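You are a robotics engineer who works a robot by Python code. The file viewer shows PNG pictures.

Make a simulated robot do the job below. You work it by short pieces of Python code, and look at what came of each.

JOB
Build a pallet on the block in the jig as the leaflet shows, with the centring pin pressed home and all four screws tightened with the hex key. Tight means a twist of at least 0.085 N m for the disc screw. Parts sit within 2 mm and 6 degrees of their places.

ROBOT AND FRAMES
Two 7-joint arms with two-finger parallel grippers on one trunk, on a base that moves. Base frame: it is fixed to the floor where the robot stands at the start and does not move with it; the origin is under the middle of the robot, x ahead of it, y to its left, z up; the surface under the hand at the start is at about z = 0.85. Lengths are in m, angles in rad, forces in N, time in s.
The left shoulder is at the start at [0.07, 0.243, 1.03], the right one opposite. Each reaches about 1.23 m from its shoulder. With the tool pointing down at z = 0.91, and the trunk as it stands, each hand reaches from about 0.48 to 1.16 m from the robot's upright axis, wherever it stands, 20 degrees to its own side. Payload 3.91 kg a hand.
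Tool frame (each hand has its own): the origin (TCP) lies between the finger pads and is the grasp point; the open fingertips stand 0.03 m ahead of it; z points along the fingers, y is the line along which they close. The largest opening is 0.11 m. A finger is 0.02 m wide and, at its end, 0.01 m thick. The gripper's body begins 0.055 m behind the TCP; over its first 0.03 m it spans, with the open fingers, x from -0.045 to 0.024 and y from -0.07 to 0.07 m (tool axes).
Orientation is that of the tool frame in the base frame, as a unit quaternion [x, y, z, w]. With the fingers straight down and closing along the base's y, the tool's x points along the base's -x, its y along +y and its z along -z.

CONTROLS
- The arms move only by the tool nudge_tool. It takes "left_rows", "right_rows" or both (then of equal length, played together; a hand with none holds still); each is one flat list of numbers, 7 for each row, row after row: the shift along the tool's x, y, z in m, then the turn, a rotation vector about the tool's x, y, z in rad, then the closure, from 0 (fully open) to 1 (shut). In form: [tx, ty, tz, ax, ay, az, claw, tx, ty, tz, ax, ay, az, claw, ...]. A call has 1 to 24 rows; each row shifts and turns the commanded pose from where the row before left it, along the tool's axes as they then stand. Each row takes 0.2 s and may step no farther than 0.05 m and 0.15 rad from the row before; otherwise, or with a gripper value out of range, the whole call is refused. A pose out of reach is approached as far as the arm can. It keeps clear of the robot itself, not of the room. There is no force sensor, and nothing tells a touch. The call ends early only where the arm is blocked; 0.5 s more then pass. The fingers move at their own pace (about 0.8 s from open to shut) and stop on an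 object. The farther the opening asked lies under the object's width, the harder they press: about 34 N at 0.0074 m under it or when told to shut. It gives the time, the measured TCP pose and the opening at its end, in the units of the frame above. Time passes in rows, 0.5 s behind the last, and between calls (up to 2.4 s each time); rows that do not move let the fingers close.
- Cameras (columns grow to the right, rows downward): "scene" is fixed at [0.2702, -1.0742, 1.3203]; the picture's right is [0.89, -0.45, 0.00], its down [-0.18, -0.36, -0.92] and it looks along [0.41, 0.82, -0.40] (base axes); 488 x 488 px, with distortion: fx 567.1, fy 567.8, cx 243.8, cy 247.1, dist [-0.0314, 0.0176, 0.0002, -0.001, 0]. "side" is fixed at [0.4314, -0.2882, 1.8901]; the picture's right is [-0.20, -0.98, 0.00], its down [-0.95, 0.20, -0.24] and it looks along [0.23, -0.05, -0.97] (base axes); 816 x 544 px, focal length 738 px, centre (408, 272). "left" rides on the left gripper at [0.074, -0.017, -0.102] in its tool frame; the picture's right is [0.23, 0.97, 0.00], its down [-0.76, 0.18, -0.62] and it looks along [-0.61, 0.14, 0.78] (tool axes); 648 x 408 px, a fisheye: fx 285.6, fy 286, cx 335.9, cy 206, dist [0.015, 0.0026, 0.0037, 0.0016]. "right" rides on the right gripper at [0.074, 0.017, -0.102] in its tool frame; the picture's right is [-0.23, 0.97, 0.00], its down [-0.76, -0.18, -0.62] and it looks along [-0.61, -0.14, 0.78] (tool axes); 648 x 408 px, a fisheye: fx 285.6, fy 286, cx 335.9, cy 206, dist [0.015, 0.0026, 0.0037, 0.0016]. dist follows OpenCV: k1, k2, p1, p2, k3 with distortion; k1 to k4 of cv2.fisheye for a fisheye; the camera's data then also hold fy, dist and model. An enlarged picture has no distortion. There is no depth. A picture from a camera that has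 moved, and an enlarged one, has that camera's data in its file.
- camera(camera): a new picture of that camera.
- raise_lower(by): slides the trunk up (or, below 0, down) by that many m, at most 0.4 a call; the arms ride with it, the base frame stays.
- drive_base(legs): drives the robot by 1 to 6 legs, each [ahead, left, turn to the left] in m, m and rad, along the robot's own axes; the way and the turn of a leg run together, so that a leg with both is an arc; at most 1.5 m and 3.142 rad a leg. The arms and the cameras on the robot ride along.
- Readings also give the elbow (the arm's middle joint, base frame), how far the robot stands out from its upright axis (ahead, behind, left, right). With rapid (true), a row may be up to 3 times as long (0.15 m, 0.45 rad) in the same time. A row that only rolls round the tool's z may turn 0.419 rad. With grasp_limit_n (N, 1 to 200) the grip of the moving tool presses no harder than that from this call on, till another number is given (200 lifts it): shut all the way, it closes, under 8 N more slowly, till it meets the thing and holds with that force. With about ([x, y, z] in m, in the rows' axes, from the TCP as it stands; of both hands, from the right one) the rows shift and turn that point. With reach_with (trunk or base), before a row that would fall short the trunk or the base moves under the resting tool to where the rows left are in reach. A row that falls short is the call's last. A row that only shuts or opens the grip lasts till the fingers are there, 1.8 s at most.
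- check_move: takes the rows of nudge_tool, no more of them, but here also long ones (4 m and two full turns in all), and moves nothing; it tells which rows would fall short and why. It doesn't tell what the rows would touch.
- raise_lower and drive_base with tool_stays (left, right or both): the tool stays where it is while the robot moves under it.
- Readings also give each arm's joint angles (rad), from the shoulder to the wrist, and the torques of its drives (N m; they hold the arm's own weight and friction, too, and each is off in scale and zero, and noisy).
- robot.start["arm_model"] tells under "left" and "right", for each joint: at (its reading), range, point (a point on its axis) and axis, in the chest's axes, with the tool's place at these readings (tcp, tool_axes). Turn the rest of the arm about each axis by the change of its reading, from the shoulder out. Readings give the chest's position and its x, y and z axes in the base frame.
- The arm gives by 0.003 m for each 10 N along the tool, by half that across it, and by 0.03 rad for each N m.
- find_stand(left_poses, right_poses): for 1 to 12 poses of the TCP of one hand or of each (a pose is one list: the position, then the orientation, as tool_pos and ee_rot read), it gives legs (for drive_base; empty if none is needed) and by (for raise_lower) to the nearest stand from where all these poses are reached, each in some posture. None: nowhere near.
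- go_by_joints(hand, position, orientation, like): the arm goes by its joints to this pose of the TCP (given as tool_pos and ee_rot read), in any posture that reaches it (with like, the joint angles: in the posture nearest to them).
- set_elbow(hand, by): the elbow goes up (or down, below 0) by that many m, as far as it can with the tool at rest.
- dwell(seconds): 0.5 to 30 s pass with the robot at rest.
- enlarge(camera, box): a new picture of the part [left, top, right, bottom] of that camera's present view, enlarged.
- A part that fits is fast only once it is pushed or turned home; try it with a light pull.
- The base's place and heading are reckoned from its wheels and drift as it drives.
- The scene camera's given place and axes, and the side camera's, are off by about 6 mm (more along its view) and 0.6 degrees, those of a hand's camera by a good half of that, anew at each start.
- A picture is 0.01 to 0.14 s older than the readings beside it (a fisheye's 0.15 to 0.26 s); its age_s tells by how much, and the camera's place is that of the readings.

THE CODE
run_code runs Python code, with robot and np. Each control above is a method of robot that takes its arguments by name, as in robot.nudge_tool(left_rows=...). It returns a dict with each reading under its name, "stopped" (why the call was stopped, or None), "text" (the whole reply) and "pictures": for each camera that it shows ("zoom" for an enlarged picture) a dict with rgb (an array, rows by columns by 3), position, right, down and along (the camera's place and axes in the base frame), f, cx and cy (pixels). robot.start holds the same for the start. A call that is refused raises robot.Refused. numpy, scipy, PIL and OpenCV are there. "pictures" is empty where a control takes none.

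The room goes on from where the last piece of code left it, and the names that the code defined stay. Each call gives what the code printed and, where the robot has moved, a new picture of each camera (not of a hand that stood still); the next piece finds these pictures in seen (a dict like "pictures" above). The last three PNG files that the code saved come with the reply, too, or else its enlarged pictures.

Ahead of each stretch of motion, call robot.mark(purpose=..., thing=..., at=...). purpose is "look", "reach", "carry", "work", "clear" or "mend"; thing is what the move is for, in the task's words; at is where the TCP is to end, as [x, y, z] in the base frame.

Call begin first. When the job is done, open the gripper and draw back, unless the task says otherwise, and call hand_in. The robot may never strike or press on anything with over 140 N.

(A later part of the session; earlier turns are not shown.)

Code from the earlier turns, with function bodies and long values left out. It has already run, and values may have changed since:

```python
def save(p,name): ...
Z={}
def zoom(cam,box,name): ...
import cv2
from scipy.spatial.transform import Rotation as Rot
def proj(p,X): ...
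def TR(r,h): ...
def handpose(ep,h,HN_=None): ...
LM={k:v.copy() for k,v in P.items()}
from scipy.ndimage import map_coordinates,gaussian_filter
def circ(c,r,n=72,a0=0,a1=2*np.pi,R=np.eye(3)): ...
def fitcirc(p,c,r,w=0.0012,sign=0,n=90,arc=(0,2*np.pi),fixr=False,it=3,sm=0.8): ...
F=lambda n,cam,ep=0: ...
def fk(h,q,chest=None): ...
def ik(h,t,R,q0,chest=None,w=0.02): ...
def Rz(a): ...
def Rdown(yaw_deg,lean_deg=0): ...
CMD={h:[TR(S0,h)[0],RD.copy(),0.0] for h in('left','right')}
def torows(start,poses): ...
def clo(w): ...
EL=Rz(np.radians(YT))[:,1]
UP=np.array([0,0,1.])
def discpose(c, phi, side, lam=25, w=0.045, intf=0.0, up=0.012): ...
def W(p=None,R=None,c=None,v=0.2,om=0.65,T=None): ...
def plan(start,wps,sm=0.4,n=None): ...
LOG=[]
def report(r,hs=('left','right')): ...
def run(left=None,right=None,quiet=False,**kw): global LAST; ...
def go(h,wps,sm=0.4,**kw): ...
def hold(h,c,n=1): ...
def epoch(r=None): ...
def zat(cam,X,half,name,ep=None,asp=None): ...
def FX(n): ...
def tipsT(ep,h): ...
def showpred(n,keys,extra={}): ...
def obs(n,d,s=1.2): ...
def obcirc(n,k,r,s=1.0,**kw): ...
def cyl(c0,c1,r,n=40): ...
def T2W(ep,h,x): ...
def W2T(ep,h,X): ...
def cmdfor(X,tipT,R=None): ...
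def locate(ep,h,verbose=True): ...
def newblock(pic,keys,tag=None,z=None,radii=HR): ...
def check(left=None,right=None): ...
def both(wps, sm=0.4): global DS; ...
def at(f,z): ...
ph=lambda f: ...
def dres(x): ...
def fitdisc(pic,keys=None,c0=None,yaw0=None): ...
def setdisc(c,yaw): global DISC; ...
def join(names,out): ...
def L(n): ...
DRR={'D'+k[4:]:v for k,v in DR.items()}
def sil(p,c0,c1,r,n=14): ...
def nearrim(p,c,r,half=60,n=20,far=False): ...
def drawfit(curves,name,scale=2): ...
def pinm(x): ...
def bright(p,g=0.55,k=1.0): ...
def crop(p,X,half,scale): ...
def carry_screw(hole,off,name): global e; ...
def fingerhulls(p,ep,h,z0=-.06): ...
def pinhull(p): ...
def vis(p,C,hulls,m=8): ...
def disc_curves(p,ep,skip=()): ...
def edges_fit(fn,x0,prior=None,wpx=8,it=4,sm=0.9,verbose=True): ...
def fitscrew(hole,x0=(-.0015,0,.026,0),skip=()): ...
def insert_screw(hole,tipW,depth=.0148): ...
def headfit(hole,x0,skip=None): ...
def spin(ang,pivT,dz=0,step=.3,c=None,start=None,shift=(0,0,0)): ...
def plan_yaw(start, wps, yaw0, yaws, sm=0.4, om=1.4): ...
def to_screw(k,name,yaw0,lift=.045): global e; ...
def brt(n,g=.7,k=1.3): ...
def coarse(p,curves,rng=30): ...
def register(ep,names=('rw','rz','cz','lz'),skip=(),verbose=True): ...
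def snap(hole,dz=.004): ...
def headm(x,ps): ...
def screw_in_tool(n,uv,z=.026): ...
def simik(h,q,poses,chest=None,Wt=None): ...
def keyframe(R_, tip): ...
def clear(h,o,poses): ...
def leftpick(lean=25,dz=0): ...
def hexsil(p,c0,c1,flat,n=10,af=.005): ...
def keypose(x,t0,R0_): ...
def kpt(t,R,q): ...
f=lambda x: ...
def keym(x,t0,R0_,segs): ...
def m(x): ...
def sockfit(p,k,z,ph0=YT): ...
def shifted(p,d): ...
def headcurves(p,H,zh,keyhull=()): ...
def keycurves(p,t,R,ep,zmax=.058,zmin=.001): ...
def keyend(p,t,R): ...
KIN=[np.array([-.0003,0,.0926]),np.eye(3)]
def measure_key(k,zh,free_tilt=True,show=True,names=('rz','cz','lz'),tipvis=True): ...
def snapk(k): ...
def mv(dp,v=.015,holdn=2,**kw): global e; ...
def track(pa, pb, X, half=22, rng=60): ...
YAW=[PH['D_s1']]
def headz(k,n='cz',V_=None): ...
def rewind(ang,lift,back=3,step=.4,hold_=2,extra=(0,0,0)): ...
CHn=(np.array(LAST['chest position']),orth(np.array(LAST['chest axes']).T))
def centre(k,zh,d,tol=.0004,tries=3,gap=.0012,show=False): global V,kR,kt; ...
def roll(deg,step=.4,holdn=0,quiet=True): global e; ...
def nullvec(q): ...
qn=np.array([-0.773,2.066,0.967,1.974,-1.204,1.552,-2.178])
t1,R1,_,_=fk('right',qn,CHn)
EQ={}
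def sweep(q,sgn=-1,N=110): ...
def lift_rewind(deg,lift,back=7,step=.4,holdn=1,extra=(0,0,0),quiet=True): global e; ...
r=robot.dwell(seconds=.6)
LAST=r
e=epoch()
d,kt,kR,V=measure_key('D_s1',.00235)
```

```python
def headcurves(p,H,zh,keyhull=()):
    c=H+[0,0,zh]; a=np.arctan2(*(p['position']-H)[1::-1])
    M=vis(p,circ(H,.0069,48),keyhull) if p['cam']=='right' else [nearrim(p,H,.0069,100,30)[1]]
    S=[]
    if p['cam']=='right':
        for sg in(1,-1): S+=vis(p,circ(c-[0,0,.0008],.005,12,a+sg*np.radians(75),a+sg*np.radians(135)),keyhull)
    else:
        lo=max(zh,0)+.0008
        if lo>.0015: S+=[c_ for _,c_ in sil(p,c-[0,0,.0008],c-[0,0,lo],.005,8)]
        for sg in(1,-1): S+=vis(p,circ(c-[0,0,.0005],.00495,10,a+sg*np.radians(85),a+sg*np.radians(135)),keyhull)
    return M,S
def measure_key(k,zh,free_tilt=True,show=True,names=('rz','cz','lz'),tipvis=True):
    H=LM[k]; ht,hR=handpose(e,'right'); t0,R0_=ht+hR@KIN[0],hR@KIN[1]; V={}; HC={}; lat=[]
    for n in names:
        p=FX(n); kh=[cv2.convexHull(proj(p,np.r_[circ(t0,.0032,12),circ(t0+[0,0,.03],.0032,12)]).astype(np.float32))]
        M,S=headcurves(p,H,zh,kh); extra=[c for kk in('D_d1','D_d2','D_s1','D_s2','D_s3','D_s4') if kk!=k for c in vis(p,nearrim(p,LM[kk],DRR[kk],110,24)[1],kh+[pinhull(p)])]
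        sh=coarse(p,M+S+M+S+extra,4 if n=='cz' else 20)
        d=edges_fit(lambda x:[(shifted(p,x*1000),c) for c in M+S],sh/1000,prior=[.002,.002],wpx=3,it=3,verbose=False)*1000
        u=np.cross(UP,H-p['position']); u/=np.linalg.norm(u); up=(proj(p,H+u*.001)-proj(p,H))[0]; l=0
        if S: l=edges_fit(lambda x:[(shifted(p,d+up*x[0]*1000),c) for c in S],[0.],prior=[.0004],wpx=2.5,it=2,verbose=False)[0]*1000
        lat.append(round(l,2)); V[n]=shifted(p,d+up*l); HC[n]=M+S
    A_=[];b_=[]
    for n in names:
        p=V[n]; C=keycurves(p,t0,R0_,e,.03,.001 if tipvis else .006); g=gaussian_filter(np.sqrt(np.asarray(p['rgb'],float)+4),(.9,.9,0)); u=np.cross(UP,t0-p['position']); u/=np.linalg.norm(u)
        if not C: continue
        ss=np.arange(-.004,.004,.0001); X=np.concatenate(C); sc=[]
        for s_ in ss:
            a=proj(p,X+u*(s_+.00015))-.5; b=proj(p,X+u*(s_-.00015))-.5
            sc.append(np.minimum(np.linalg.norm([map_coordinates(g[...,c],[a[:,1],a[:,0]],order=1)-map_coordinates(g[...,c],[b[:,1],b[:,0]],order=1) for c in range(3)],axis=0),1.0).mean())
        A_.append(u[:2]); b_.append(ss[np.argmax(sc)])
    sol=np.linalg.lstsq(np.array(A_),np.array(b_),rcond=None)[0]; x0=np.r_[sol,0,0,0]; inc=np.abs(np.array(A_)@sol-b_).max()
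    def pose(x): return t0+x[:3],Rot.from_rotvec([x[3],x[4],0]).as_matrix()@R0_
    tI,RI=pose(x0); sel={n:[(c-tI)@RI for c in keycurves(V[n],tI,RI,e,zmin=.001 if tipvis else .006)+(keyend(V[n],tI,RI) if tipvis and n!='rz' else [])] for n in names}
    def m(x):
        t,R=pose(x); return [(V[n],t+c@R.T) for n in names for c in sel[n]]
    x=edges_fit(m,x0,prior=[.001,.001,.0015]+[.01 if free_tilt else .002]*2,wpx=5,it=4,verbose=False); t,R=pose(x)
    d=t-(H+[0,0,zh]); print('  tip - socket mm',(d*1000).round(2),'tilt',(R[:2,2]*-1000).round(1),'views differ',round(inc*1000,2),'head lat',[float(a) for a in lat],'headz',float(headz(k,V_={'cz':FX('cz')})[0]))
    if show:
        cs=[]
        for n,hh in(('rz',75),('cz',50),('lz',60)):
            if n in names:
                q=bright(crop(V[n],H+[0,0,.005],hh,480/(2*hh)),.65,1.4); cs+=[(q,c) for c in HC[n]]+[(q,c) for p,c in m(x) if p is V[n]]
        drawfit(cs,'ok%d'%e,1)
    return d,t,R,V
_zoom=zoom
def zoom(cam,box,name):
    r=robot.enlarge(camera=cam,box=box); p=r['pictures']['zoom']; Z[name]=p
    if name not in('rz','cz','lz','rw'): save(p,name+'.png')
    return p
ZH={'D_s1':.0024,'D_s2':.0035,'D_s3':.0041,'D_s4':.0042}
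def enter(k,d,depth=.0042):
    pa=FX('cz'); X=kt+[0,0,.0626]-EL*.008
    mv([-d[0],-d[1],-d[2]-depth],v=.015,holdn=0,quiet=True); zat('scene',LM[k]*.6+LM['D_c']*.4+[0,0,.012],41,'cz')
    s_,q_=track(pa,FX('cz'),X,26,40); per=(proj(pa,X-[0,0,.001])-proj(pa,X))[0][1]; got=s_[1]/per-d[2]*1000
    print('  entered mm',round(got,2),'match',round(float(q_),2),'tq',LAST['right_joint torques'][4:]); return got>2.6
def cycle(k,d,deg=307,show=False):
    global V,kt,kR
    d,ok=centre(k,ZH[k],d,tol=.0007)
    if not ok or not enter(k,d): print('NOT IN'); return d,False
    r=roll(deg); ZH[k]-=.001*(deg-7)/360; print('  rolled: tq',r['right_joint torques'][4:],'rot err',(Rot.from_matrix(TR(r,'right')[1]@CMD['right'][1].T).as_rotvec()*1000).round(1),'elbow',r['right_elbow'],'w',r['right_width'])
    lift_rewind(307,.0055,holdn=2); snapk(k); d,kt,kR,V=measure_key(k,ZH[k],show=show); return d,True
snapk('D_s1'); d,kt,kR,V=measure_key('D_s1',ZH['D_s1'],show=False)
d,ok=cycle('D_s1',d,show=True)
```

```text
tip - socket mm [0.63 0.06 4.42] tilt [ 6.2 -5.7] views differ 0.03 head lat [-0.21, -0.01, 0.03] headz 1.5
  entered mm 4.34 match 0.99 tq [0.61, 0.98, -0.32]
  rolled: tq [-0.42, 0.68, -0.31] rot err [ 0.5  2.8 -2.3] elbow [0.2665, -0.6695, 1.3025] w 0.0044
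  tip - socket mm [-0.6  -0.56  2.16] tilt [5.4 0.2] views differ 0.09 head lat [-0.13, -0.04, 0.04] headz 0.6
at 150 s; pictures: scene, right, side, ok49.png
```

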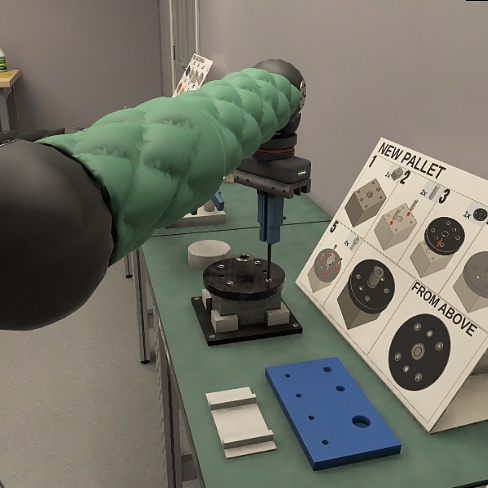

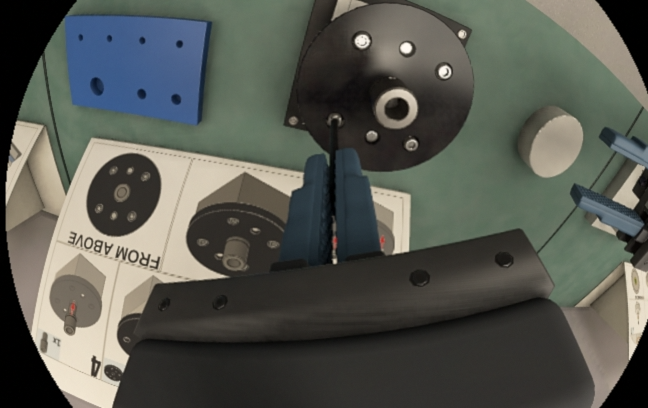

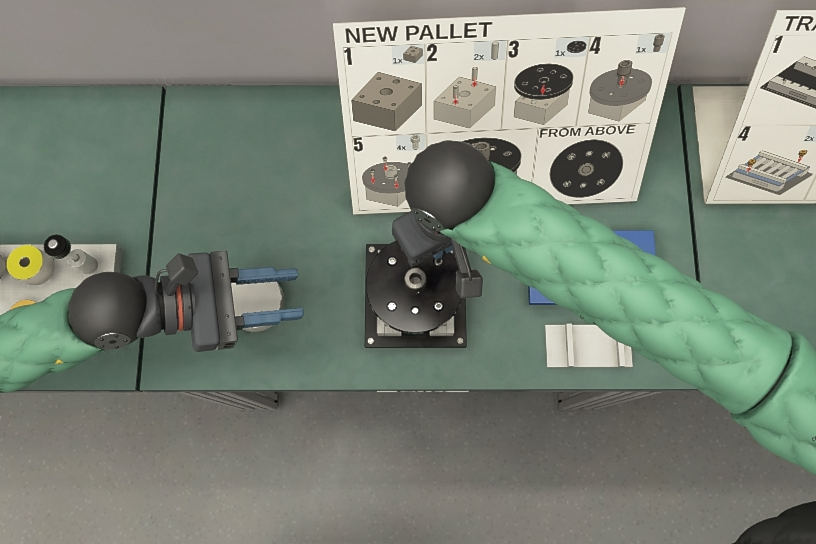

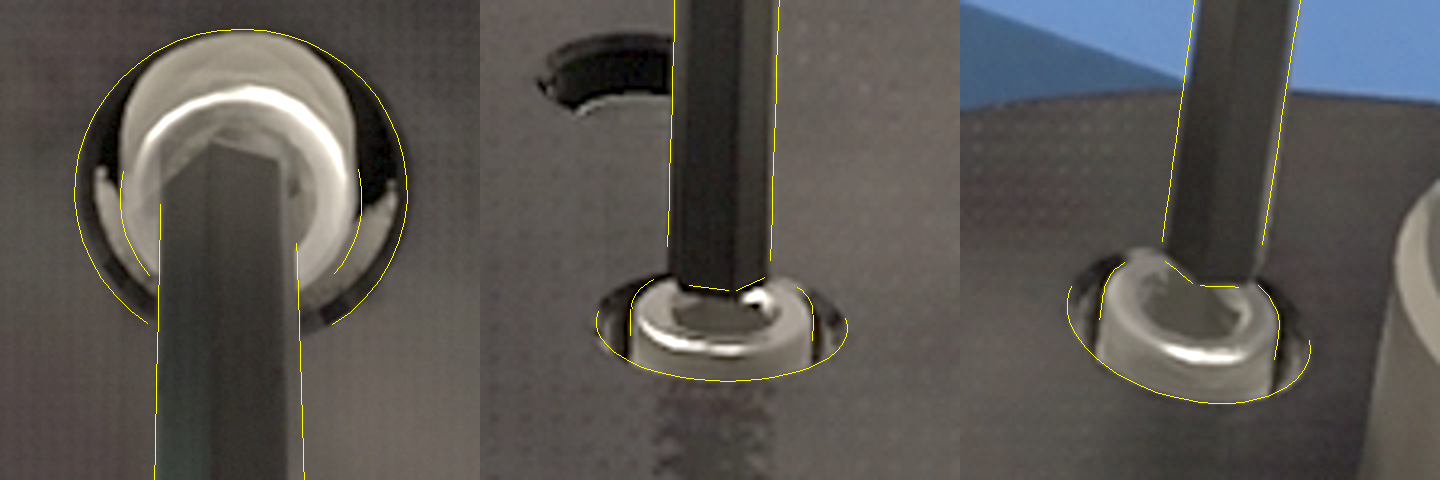

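```python
print(LAST['right_elbow'],LAST['right_joint angles'])
def centre(k,zh,d,tol=.0004,tries=3,gap=.0015,show=False):
    global V,kt,kR
    for i in range(tries):
        if np.hypot(d[0],d[1])<tol: return d,True
        mv([-d[0],-d[1],min(0,gap-d[2])],quiet=True); snapk(k); d,kt,kR,V=measure_key(k,zh,show=show)
    return d,np.hypot(d[0],d[1])<tol*1.3
def enter(k,d,depth=.0042):
    pa=FX('cz'); X=kt+[0,0,.0626]-EL*.008; p0=CMD['right'][0]; b=p0-d
    A=plan(CMD['right'],[W(b+[0,0,min(d[2]*.5,.001)],T=.2,v=.02),W(b-[0,0,depth],v=.015)],sm=.2); run(right=A,quiet=True)
    globals()['e']=epoch(); zat('scene',LM[k]*.6+LM['D_c']*.4+[0,0,.012],41,'cz')
    s_,q_=track(pa,FX('cz'),X,26,40); per=(proj(pa,X-[0,0,.001])-proj(pa,X))[0][1]; got=s_[1]/per-d[2]*1000
    print('  entered mm',round(got,2),'match',round(float(q_),2),'tq',LAST['right_joint torques'][4:]); return got>2.6
def cycle(k,d,deg=307,show=False):
    global V,kt,kR
    d,ok=centre(k,ZH[k],d,tol=.001)
    if not ok or not enter(k,d): print('NOT IN'); return d,False
    r=roll(deg); ZH[k]-=.001*(deg-7)/360; print('  rolled: tq',r['right_joint torques'][4:],'rot err',(Rot.from_matrix(TR(r,'right')[1]@CMD['right'][1].T).as_rotvec()*1000).round(1),'elbow',r['right_elbow'],'w',r['right_width'])
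    lift_rewind(307,.0055,holdn=2); snapk(k); d,kt,kR,V=measure_key(k,ZH[k],show=show); return d,True
d,ok=cycle('D_s1',d,show=True); print(ZH,LAST['right_elbow'])
q=bright(crop(V['cz'],LM['D_s1'],40,10),.65,1.4); q2=bright(crop(V['lz'],LM['D_s1'],50,8),.65,1.4); save(q,'a1.png'); save(q2,'a2.png'); join(['a1','a2'],'a3')
```

```text
[0.285, -0.7122, 1.2003] [-0.838, 2.039, 1.065, 1.977, -1.232, 1.592, -2.649]
  entered mm 3.31 match 1.0 tq [0.48, 0.54, -0.43]
  rolled: tq [-0.13, 0.9, -0.61] rot err [ 4.9  3.5 -0.7] elbow [0.2539, -0.6437, 1.3408] w 0.0044
  tip - socket mm [-0.14  0.65  1.37] tilt [13.1 -8.6] views differ 0.14 head lat [-0.13, -0.02, 0.01] headz -0.2
{'D_s1': 0.0007333333333333332, 'D_s2': 0.0035, 'D_s3': 0.0041, 'D_s4': 0.0042} [0.2921, -0.7111, 1.1937]
at 159 s; pictures: scene, side, a1.png, a2.png, a3.png
```

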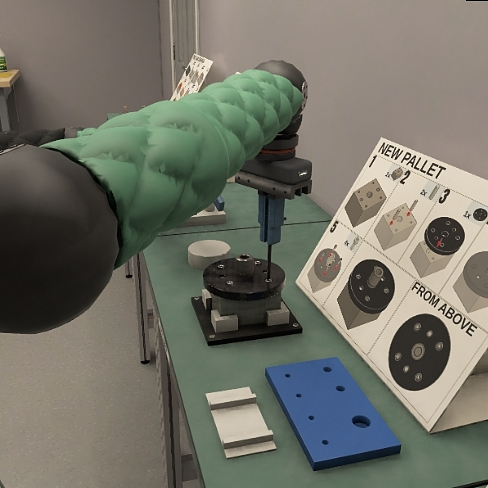

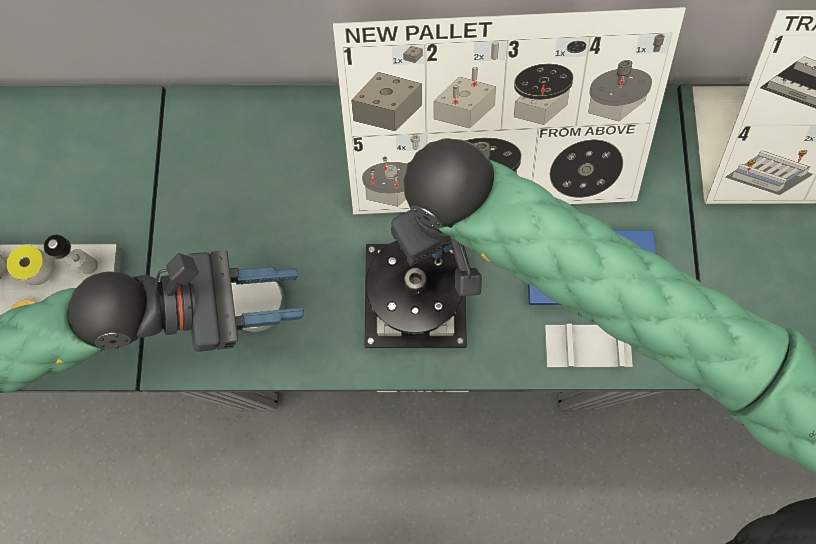

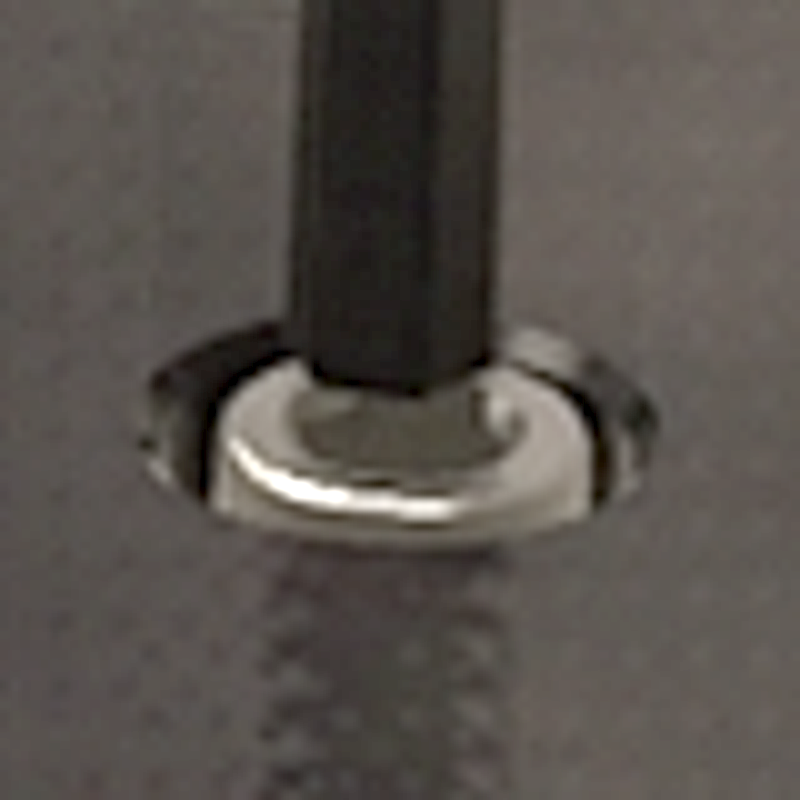

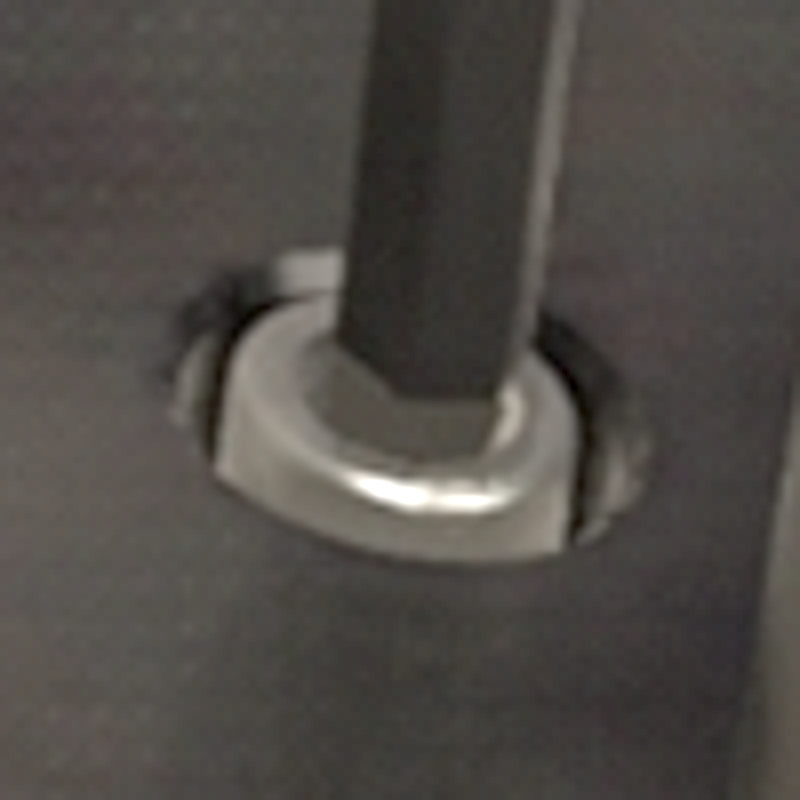

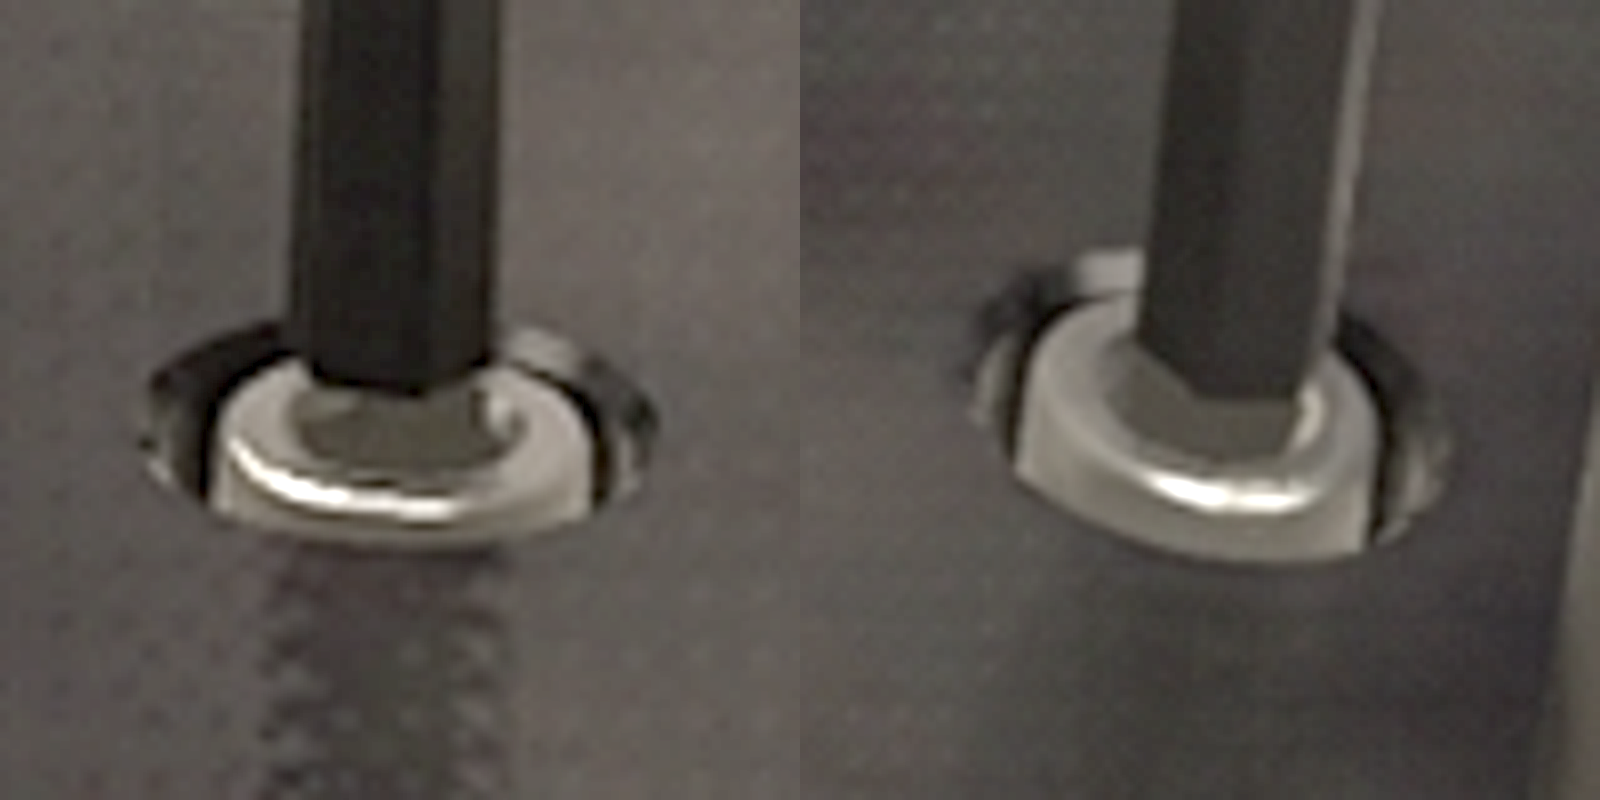

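```python
import inspect
ps=[robot.camera(camera=c)['pictures'][c] for c in ('scene','left','right')]
from PIL import Image
for c,p in zip(('scene','left','right'),ps): Image.fromarray(np.asarray(p['rgb']).astype(np.uint8)).save('/tmp/now_%s.png'%c)
import os; print(os.getcwd())
```

```text
/workdir/runs/start0
at 159 s; pictures: now_scene.png, now_left.png, now_right.png
```

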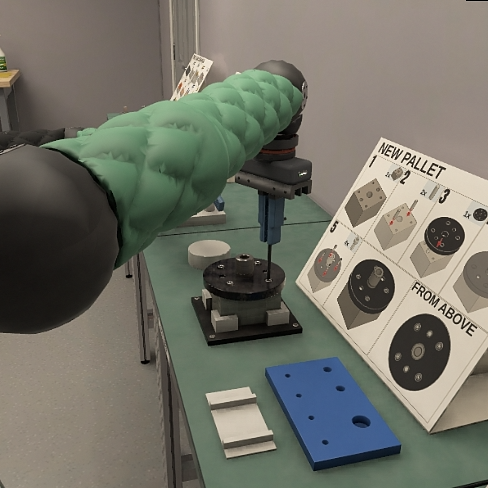

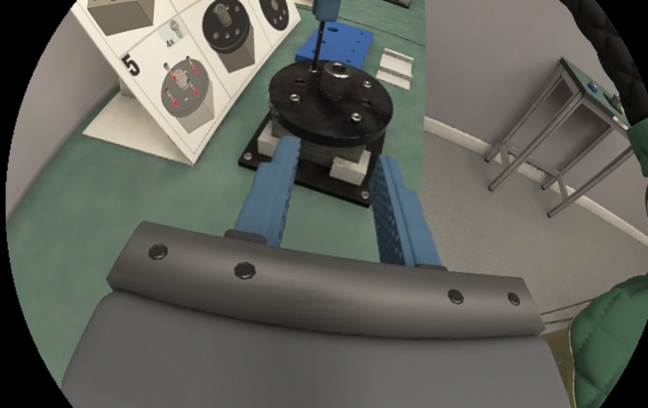

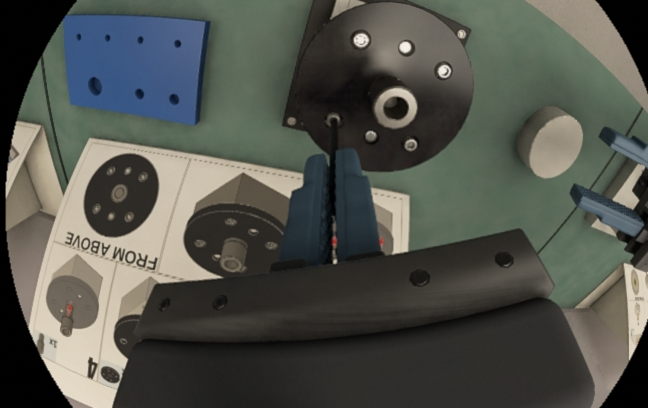

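```python
print([(round(l[1]['t']),l[1]['right_width'],round(l[1]['right_joint angles'][6],2),l[1]['right_joint torques'][6]) for l in LOG[-25:]])
def stat(r):
    er=Rot.from_matrix(TR(r,'right')[1]@CMD['right'][1].T).as_rotvec()*1000; dp=(TR(r,'right')[0]-CMD['right'][0])*1000
    print('   yaw %.0f q7 %.2f w %.4f tq7 %.2f rot'%(YAW[0],r['right_joint angles'][6],r['right_width'],r['right_joint torques'][6]),er.round(1),'pos',dp.round(1))
    return r['right_width'],r['right_joint torques'][6],er[2]
def rollrows(deg,n):
    global e
    p,R,c=CMD['right']; A=[(p,Rz(-np.radians(deg)*(i+1)/n)@R,c) for i in range(n)]
    r=run(right=A,quiet=True); YAW[0]-=deg; e=epoch(); return r
def feel(k,maxdeg,step=23,wlim=.0048):
    done=0
    while done<maxdeg-1:
        s=min(step,maxdeg-done); r=rollrows(s,int(np.ceil(s/23.9))); done+=s; ZH[k]-=.001*s/360
        w,tq,er=stat(r)
        if w>=wlim or tq>0.0: return done,True
    return done,False
k='D_s1'
robot.mark(purpose='work',thing='far right screw (tighten with the hex key)',at=[float(x) for x in CMD['right'][0]-[0,0,.0056]])
d,ok=centre(k,ZH[k],d,tol=.001)
if ok and enter(k,d):
    stat(LAST)
    print(feel(k,307))
    snapk(k); print(headz(k,V_={'cz':FX('cz')}))
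    join(['rz','cz','lz'],'j')
```

```text
[(99, 0.0077, -2.06, -0.34), (99, 0.0215, -2.06, -0.53), (104, 0.0298, -2.29, -0.39), (105, 0.0298, -2.29, -0.32), (108, 0.0298, -2.29, -0.34), (111, 0.023, -2.17, -0.51), (112, 0.0044, -2.21, -0.36), (113, 0.0044, -2.21, -0.39), (117, 0.0044, -2.21, -0.48), (118, 0.0044, -2.21, -0.38), (119, 0.0044, -2.21, -0.49), (120, 0.0044, -2.21, -0.46), (124, 0.0044, 2.83, -0.49), (128, 0.0044, -2.17, -0.28), (130, 0.0044, -2.17, -0.49), (131, 0.0044, -2.17, -0.46), (132, 0.0044, -2.18, -0.35), (135, 0.0044, 2.48, -0.39), (139, 0.0044, -2.66, -0.39), (142, 0.0044, -2.62, -0.32), (146, 0.0044, 2.62, -0.31), (150, 0.0044, -2.65, -0.29), (151, 0.0044, -2.64, -0.43), (155, 0.0044, 2.56, -0.61), (159, 0.0044, -2.65, -0.5)]
  entered mm 3.54 match 0.98 tq [0.37, 0.66, -0.41]
   yaw 18 q7 -2.65 w 0.0044 tq7 -0.41 rot [ 4.   0.6 -0.1] pos [-0.1 -0.7  1.5]
   yaw -6 q7 -2.24 w 0.0044 tq7 -0.42 rot [-0.2 -4.  -2. ] pos [-0.6 -0.3  1.4]
   yaw -28 q7 -1.85 w 0.0044 tq7 -0.44 rot [ 1.4 -2.4 -1.8] pos [-1.4 -0.1 -0.4]
   yaw -52 q7 -1.45 w 0.0044 tq7 -0.42 rot [-4.4 -4.5 -0.7] pos [-1.5  0.3 -0.6]
   yaw -74 q7 -1.05 w 0.0044 tq7 -0.46 rot [-1.2 -1.6 -6.7] pos [-1.4  0.3 -0.7]
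   yaw -98 q7 -0.66 w 0.0044 tq7 -0.43 rot [-5.6  0.4 -2. ] pos [-0.8 -0.3 -0.5]
   yaw -120 q7 -0.27 w 0.0044 tq7 -0.54 rot [ 3.5  2.  -5.6] pos [-0.5 -1.1  0.4]
   yaw -144 q7 0.12 w 0.0044 tq7 -0.39 rot [ 1.3  2.5 -0.5] pos [-0.4 -1.   0.3]
   yaw -166 q7 0.52 w 0.0044 tq7 -0.45 rot [ 0.2 -2.  -1.1] pos [-0.5 -1.4  0.2]
   yaw -190 q7 0.92 w 0.0044 tq7 -0.64 rot [-2.5 -5.8 -6.5] pos [-0.9 -1.1 -0.8]
   yaw -212 q7 1.29 w 0.0044 tq7 -0.50 rot [ 1.1  3.8 -6.7] pos [-0.6 -0.7 -0.2]
   yaw -236 q7 1.68 w 0.0044 tq7 -0.48 rot [-5.2  7.3 -0.7] pos [-0.4 -0.5 -0.3]
   yaw -258 q7 2.07 w 0.0044 tq7 -0.53 rot [-4.9  6.6 -3.8] pos [-0.6 -0.4 -0. ]
   yaw -282 q7 2.44 w 0.0044 tq7 -0.30 rot [-5.1  6.2  2.5] pos [-0.7 -0.2 -0.1]
   yaw -290 q7 2.57 w 0.0044 tq7 -0.32 rot [ 0.   0.  -0.7] pos [-0.6  0.2 -0.3]
(307, False)
(np.float64(-0.9), 130)
at 168 s; pictures: scene, right, side, j.png
```

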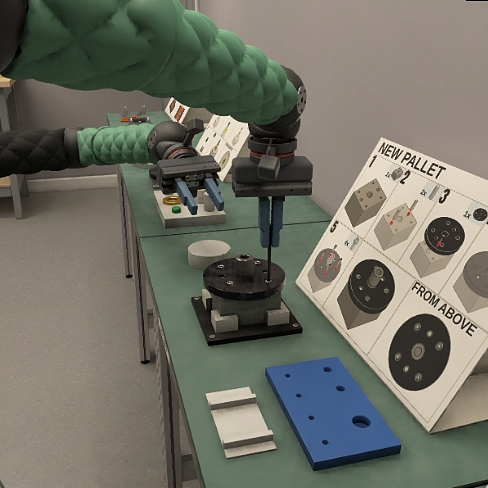

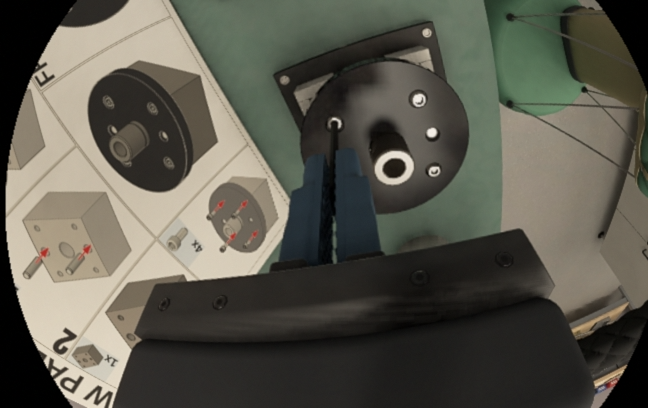

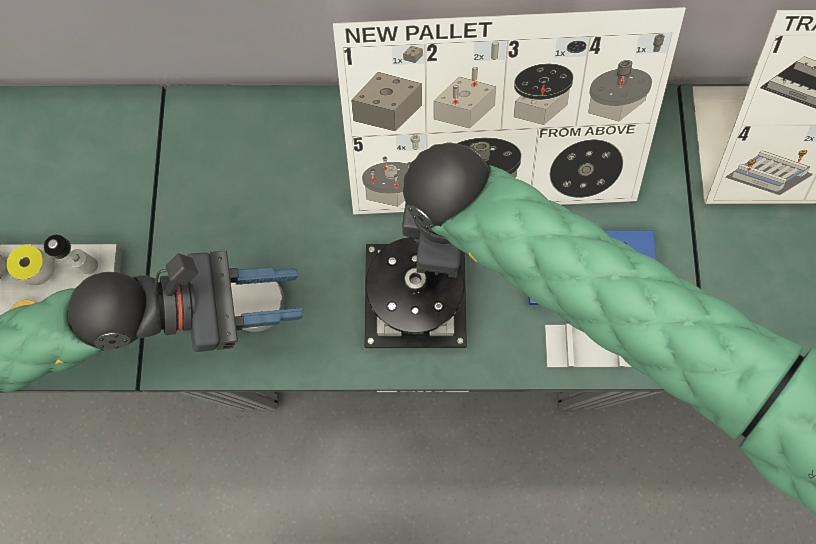

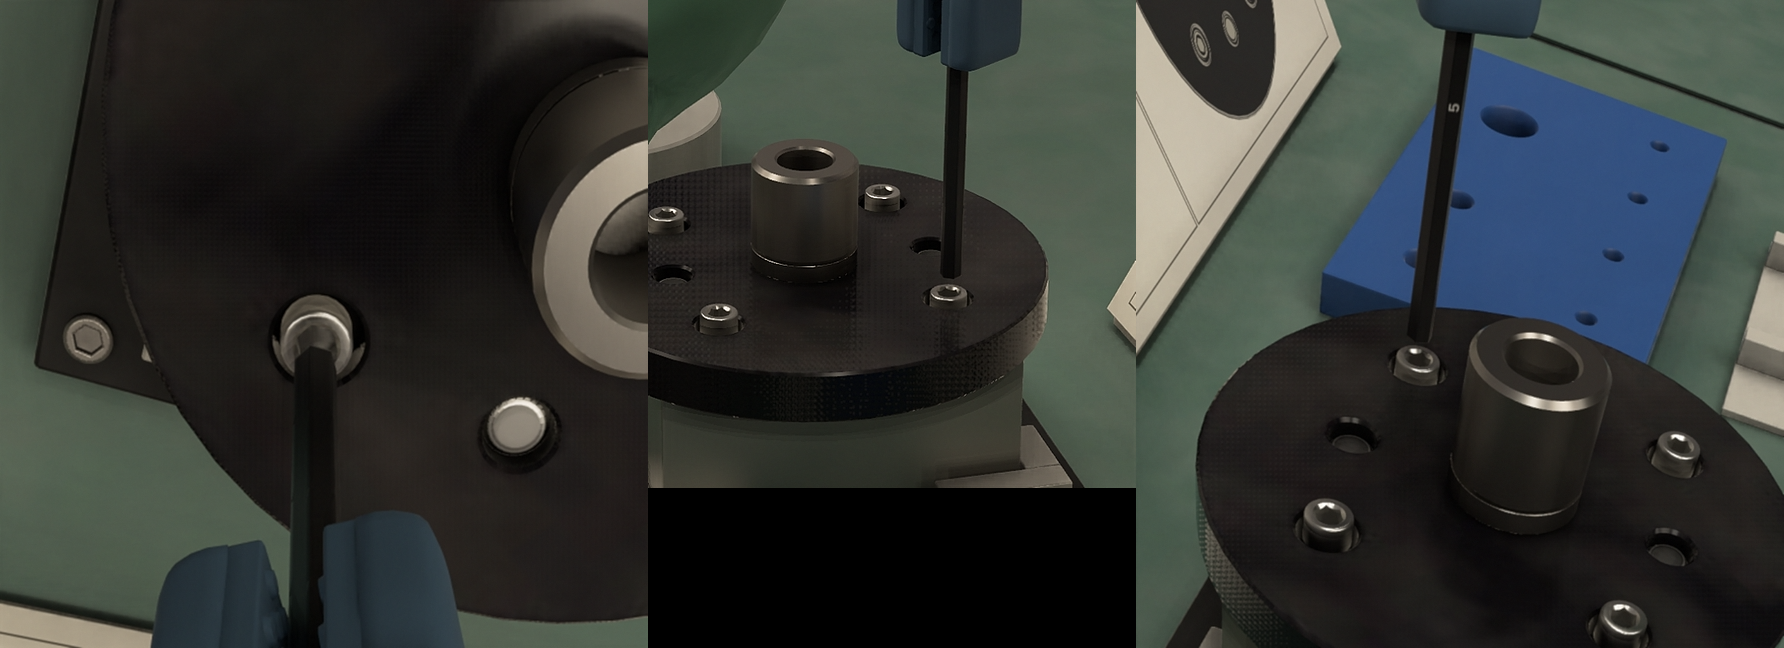

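```python
def showk(k,out='j',hs=(75,50,60)):
    ims=[]
    for n,hh in zip(('rz','cz','lz'),hs):
        q=bright(crop(FX(n),LM[k]+[0,0,.003],hh,480/(2*hh)),.65,1.4); ims.append(np.asarray(q['rgb']).astype(np.uint8))
    h=max(i.shape[0] for i in ims); Image.fromarray(np.hstack([np.pad(i,((0,h-i.shape[0]),(0,0),(0,0))) for i in ims])).save(out+'.png')
showk(k,'j%d'%e)
ims=[np.asarray(bright(FX(n),.7,1.3)['rgb']).astype(np.uint8) for n in('rz','cz','lz')]
Image.fromarray(np.hstack([np.pad(i,((0,648-i.shape[0]),(0,0),(0,0))) for i in ims])).save('full%d.png'%e)
```

```text
at 168 s; pictures: j67.png, full67.png
```

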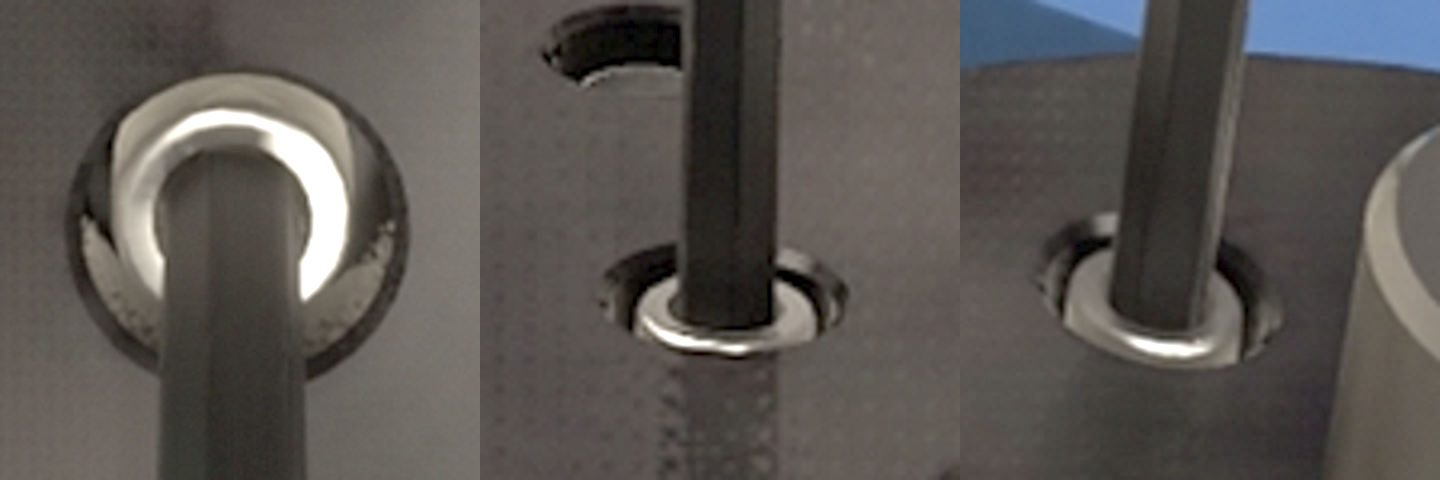

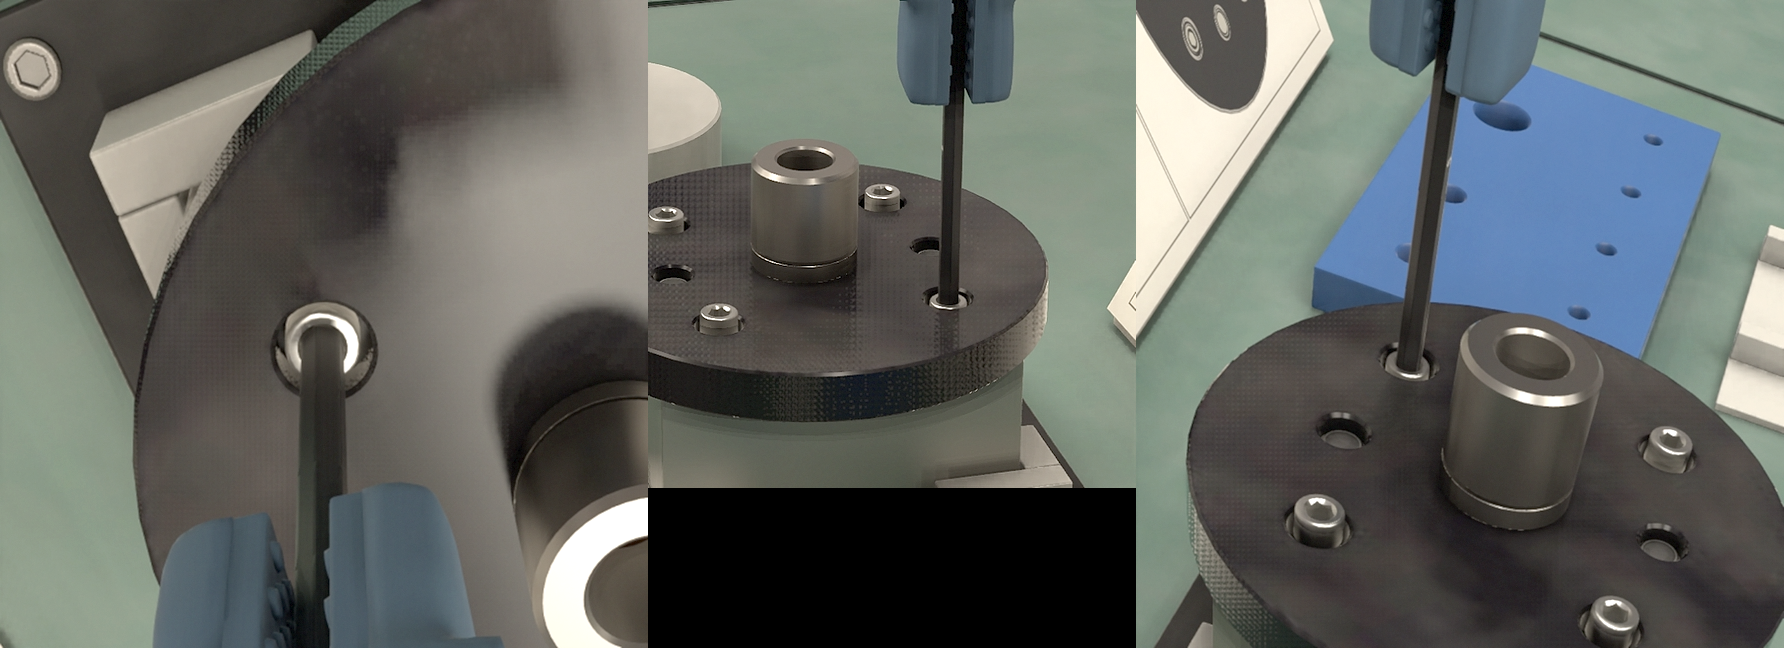

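```python
lift_rewind(307,.0055,holdn=2); snapk(k); d,kt,kR,V=measure_key(k,ZH[k],show=True)
d,ok=centre(k,ZH[k],d,tol=.001)
if ok and enter(k,d):
    stat(LAST)
    res=feel(k,307); print(res)
    snapk(k); print(headz(k,V_={'cz':FX('cz')})); showk(k,'j%d'%e)
```

```text
tip - socket mm [1.26 0.89 1.91] tilt [ 8.8 -3.9] views differ 0.36 head lat [-0.2, -0.07, 0.13] headz -0.9
  tip - socket mm [ 0.31 -0.49  1.87] tilt [ 3.6 -1.8] views differ 0.09 head lat [-0.16, -0.03, 0.06] headz -0.9
  entered mm 3.94 match 0.99 tq [0.25, 1.02, -0.45]
   yaw 18 q7 -2.66 w 0.0044 tq7 -0.45 rot [ 3.2 -7.6  3.8] pos [-1.4 -0.6  0.5]
   yaw -6 q7 -2.26 w 0.0044 tq7 -0.36 rot [ 2.  -0.1  2. ] pos [-1.1 -0.6  0.5]
   yaw -28 q7 -1.87 w 0.0044 tq7 -0.21 rot [5.4 4.8 0.2] pos [-0.  -1.6 -0.8]
   yaw -52 q7 -1.47 w 0.0044 tq7 -0.18 rot [ 0.9 -2.7  7.3] pos [-0.9 -1.3 -0. ]
   yaw -74 q7 -1.08 w 0.0046 tq7 0.03 rot [2.8 0.4 8.9] pos [-1.1 -1.3 -0. ]
(92, True)
(np.float64(-1.05), 127)
at 177 s; pictures: scene, right, side, ok68.png, j74.png
```

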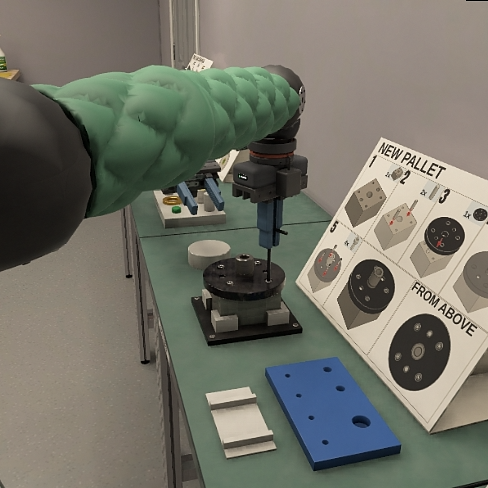

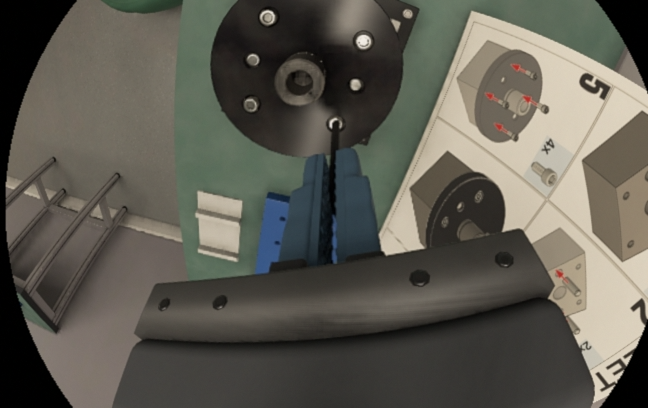

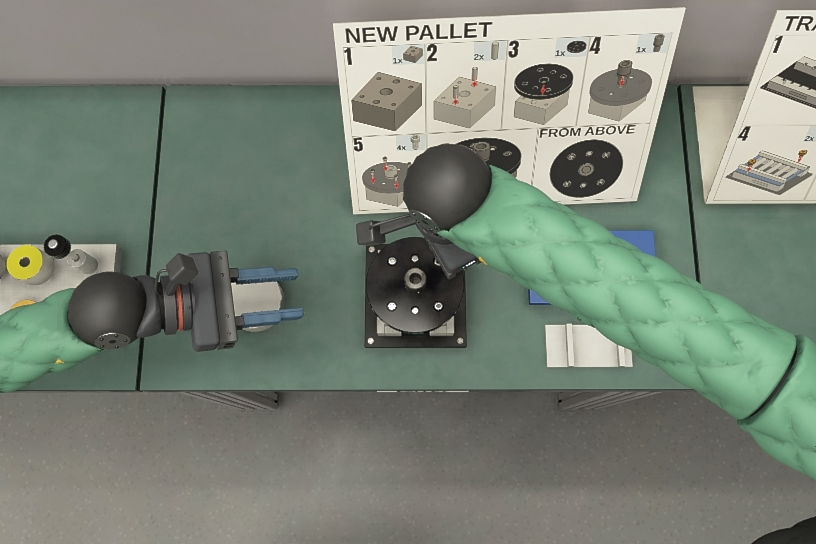

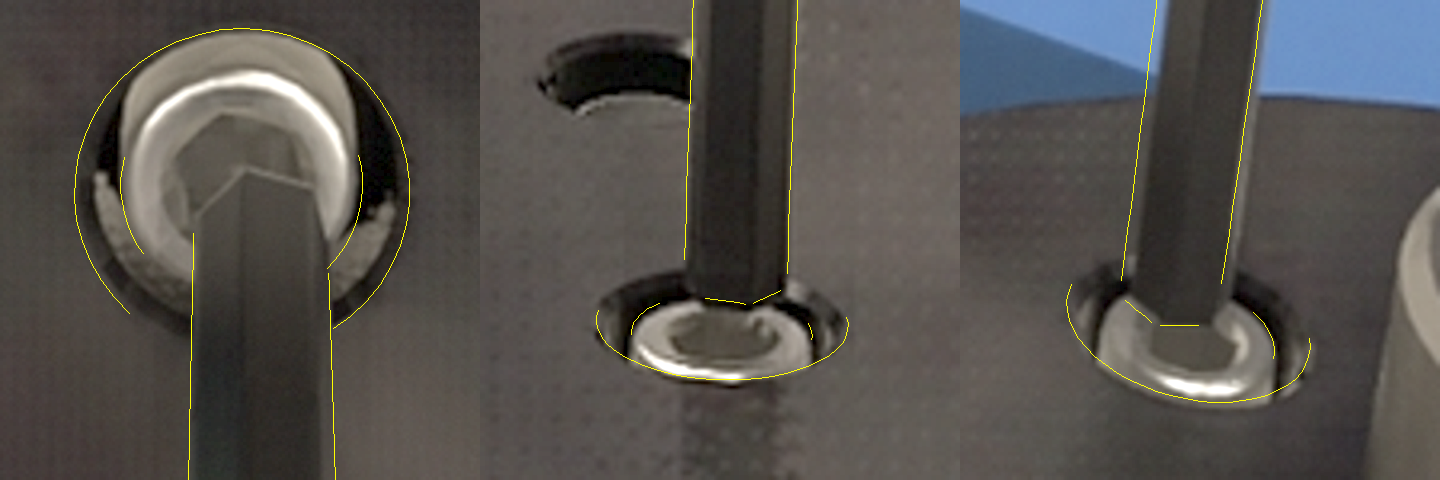

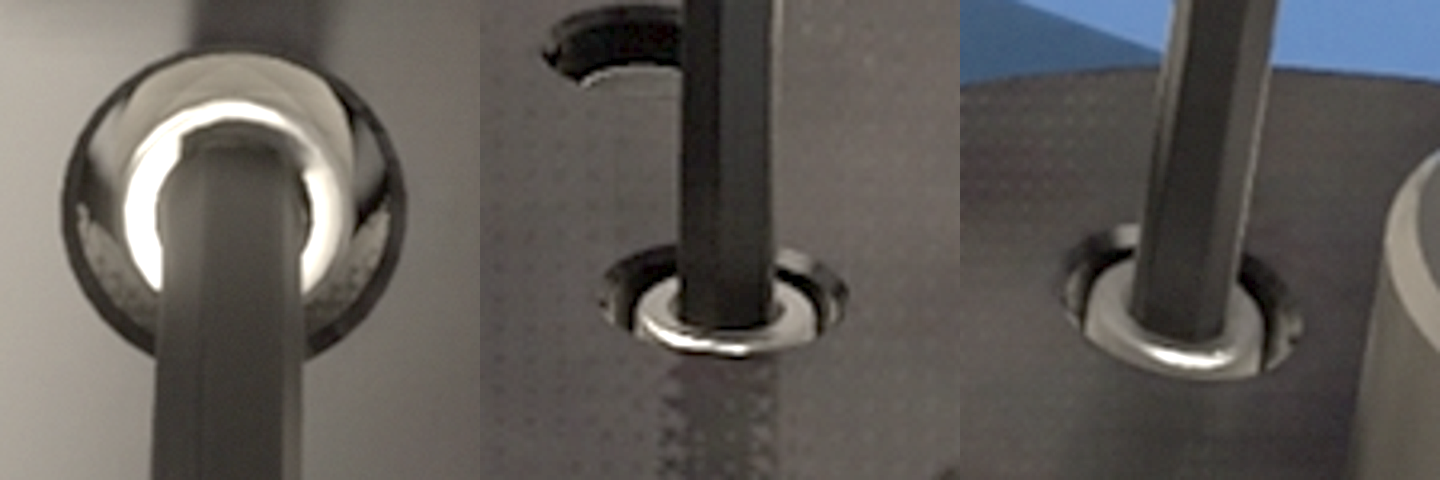

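```python
rs=[robot.camera(camera='right') for i in range(6)]
for r in rs: print(r.get('t'),r.get('right_joint torques'),r.get('right_width'),r.get('right_ee_rot'))
print(rs[0]['text'][:600])
p=zat('scene',CMD['right'][0]-[0,0,.01],41,'g1'); q=zat('left',CMD['right'][0]-[0,0,.03],54,'g2'); q3=zat('right',CMD['right'][0],80,'g3')
ims=[np.asarray(bright(x,.7,1.3)['rgb']).astype(np.uint8) for x in(p,q,q3)]
h=max(i.shape[0] for i in ims); Image.fromarray(np.hstack([np.pad(i,((0,h-i.shape[0]),(0,0),(0,0))) for i in ims])).save('grip%d.png'%e)
```

```text
None None None None
None None None None
None None None None
None None None None
None None None None
None None None None
taken
at 177 s; pictures: g2.png, g3.png, grip74.png
```

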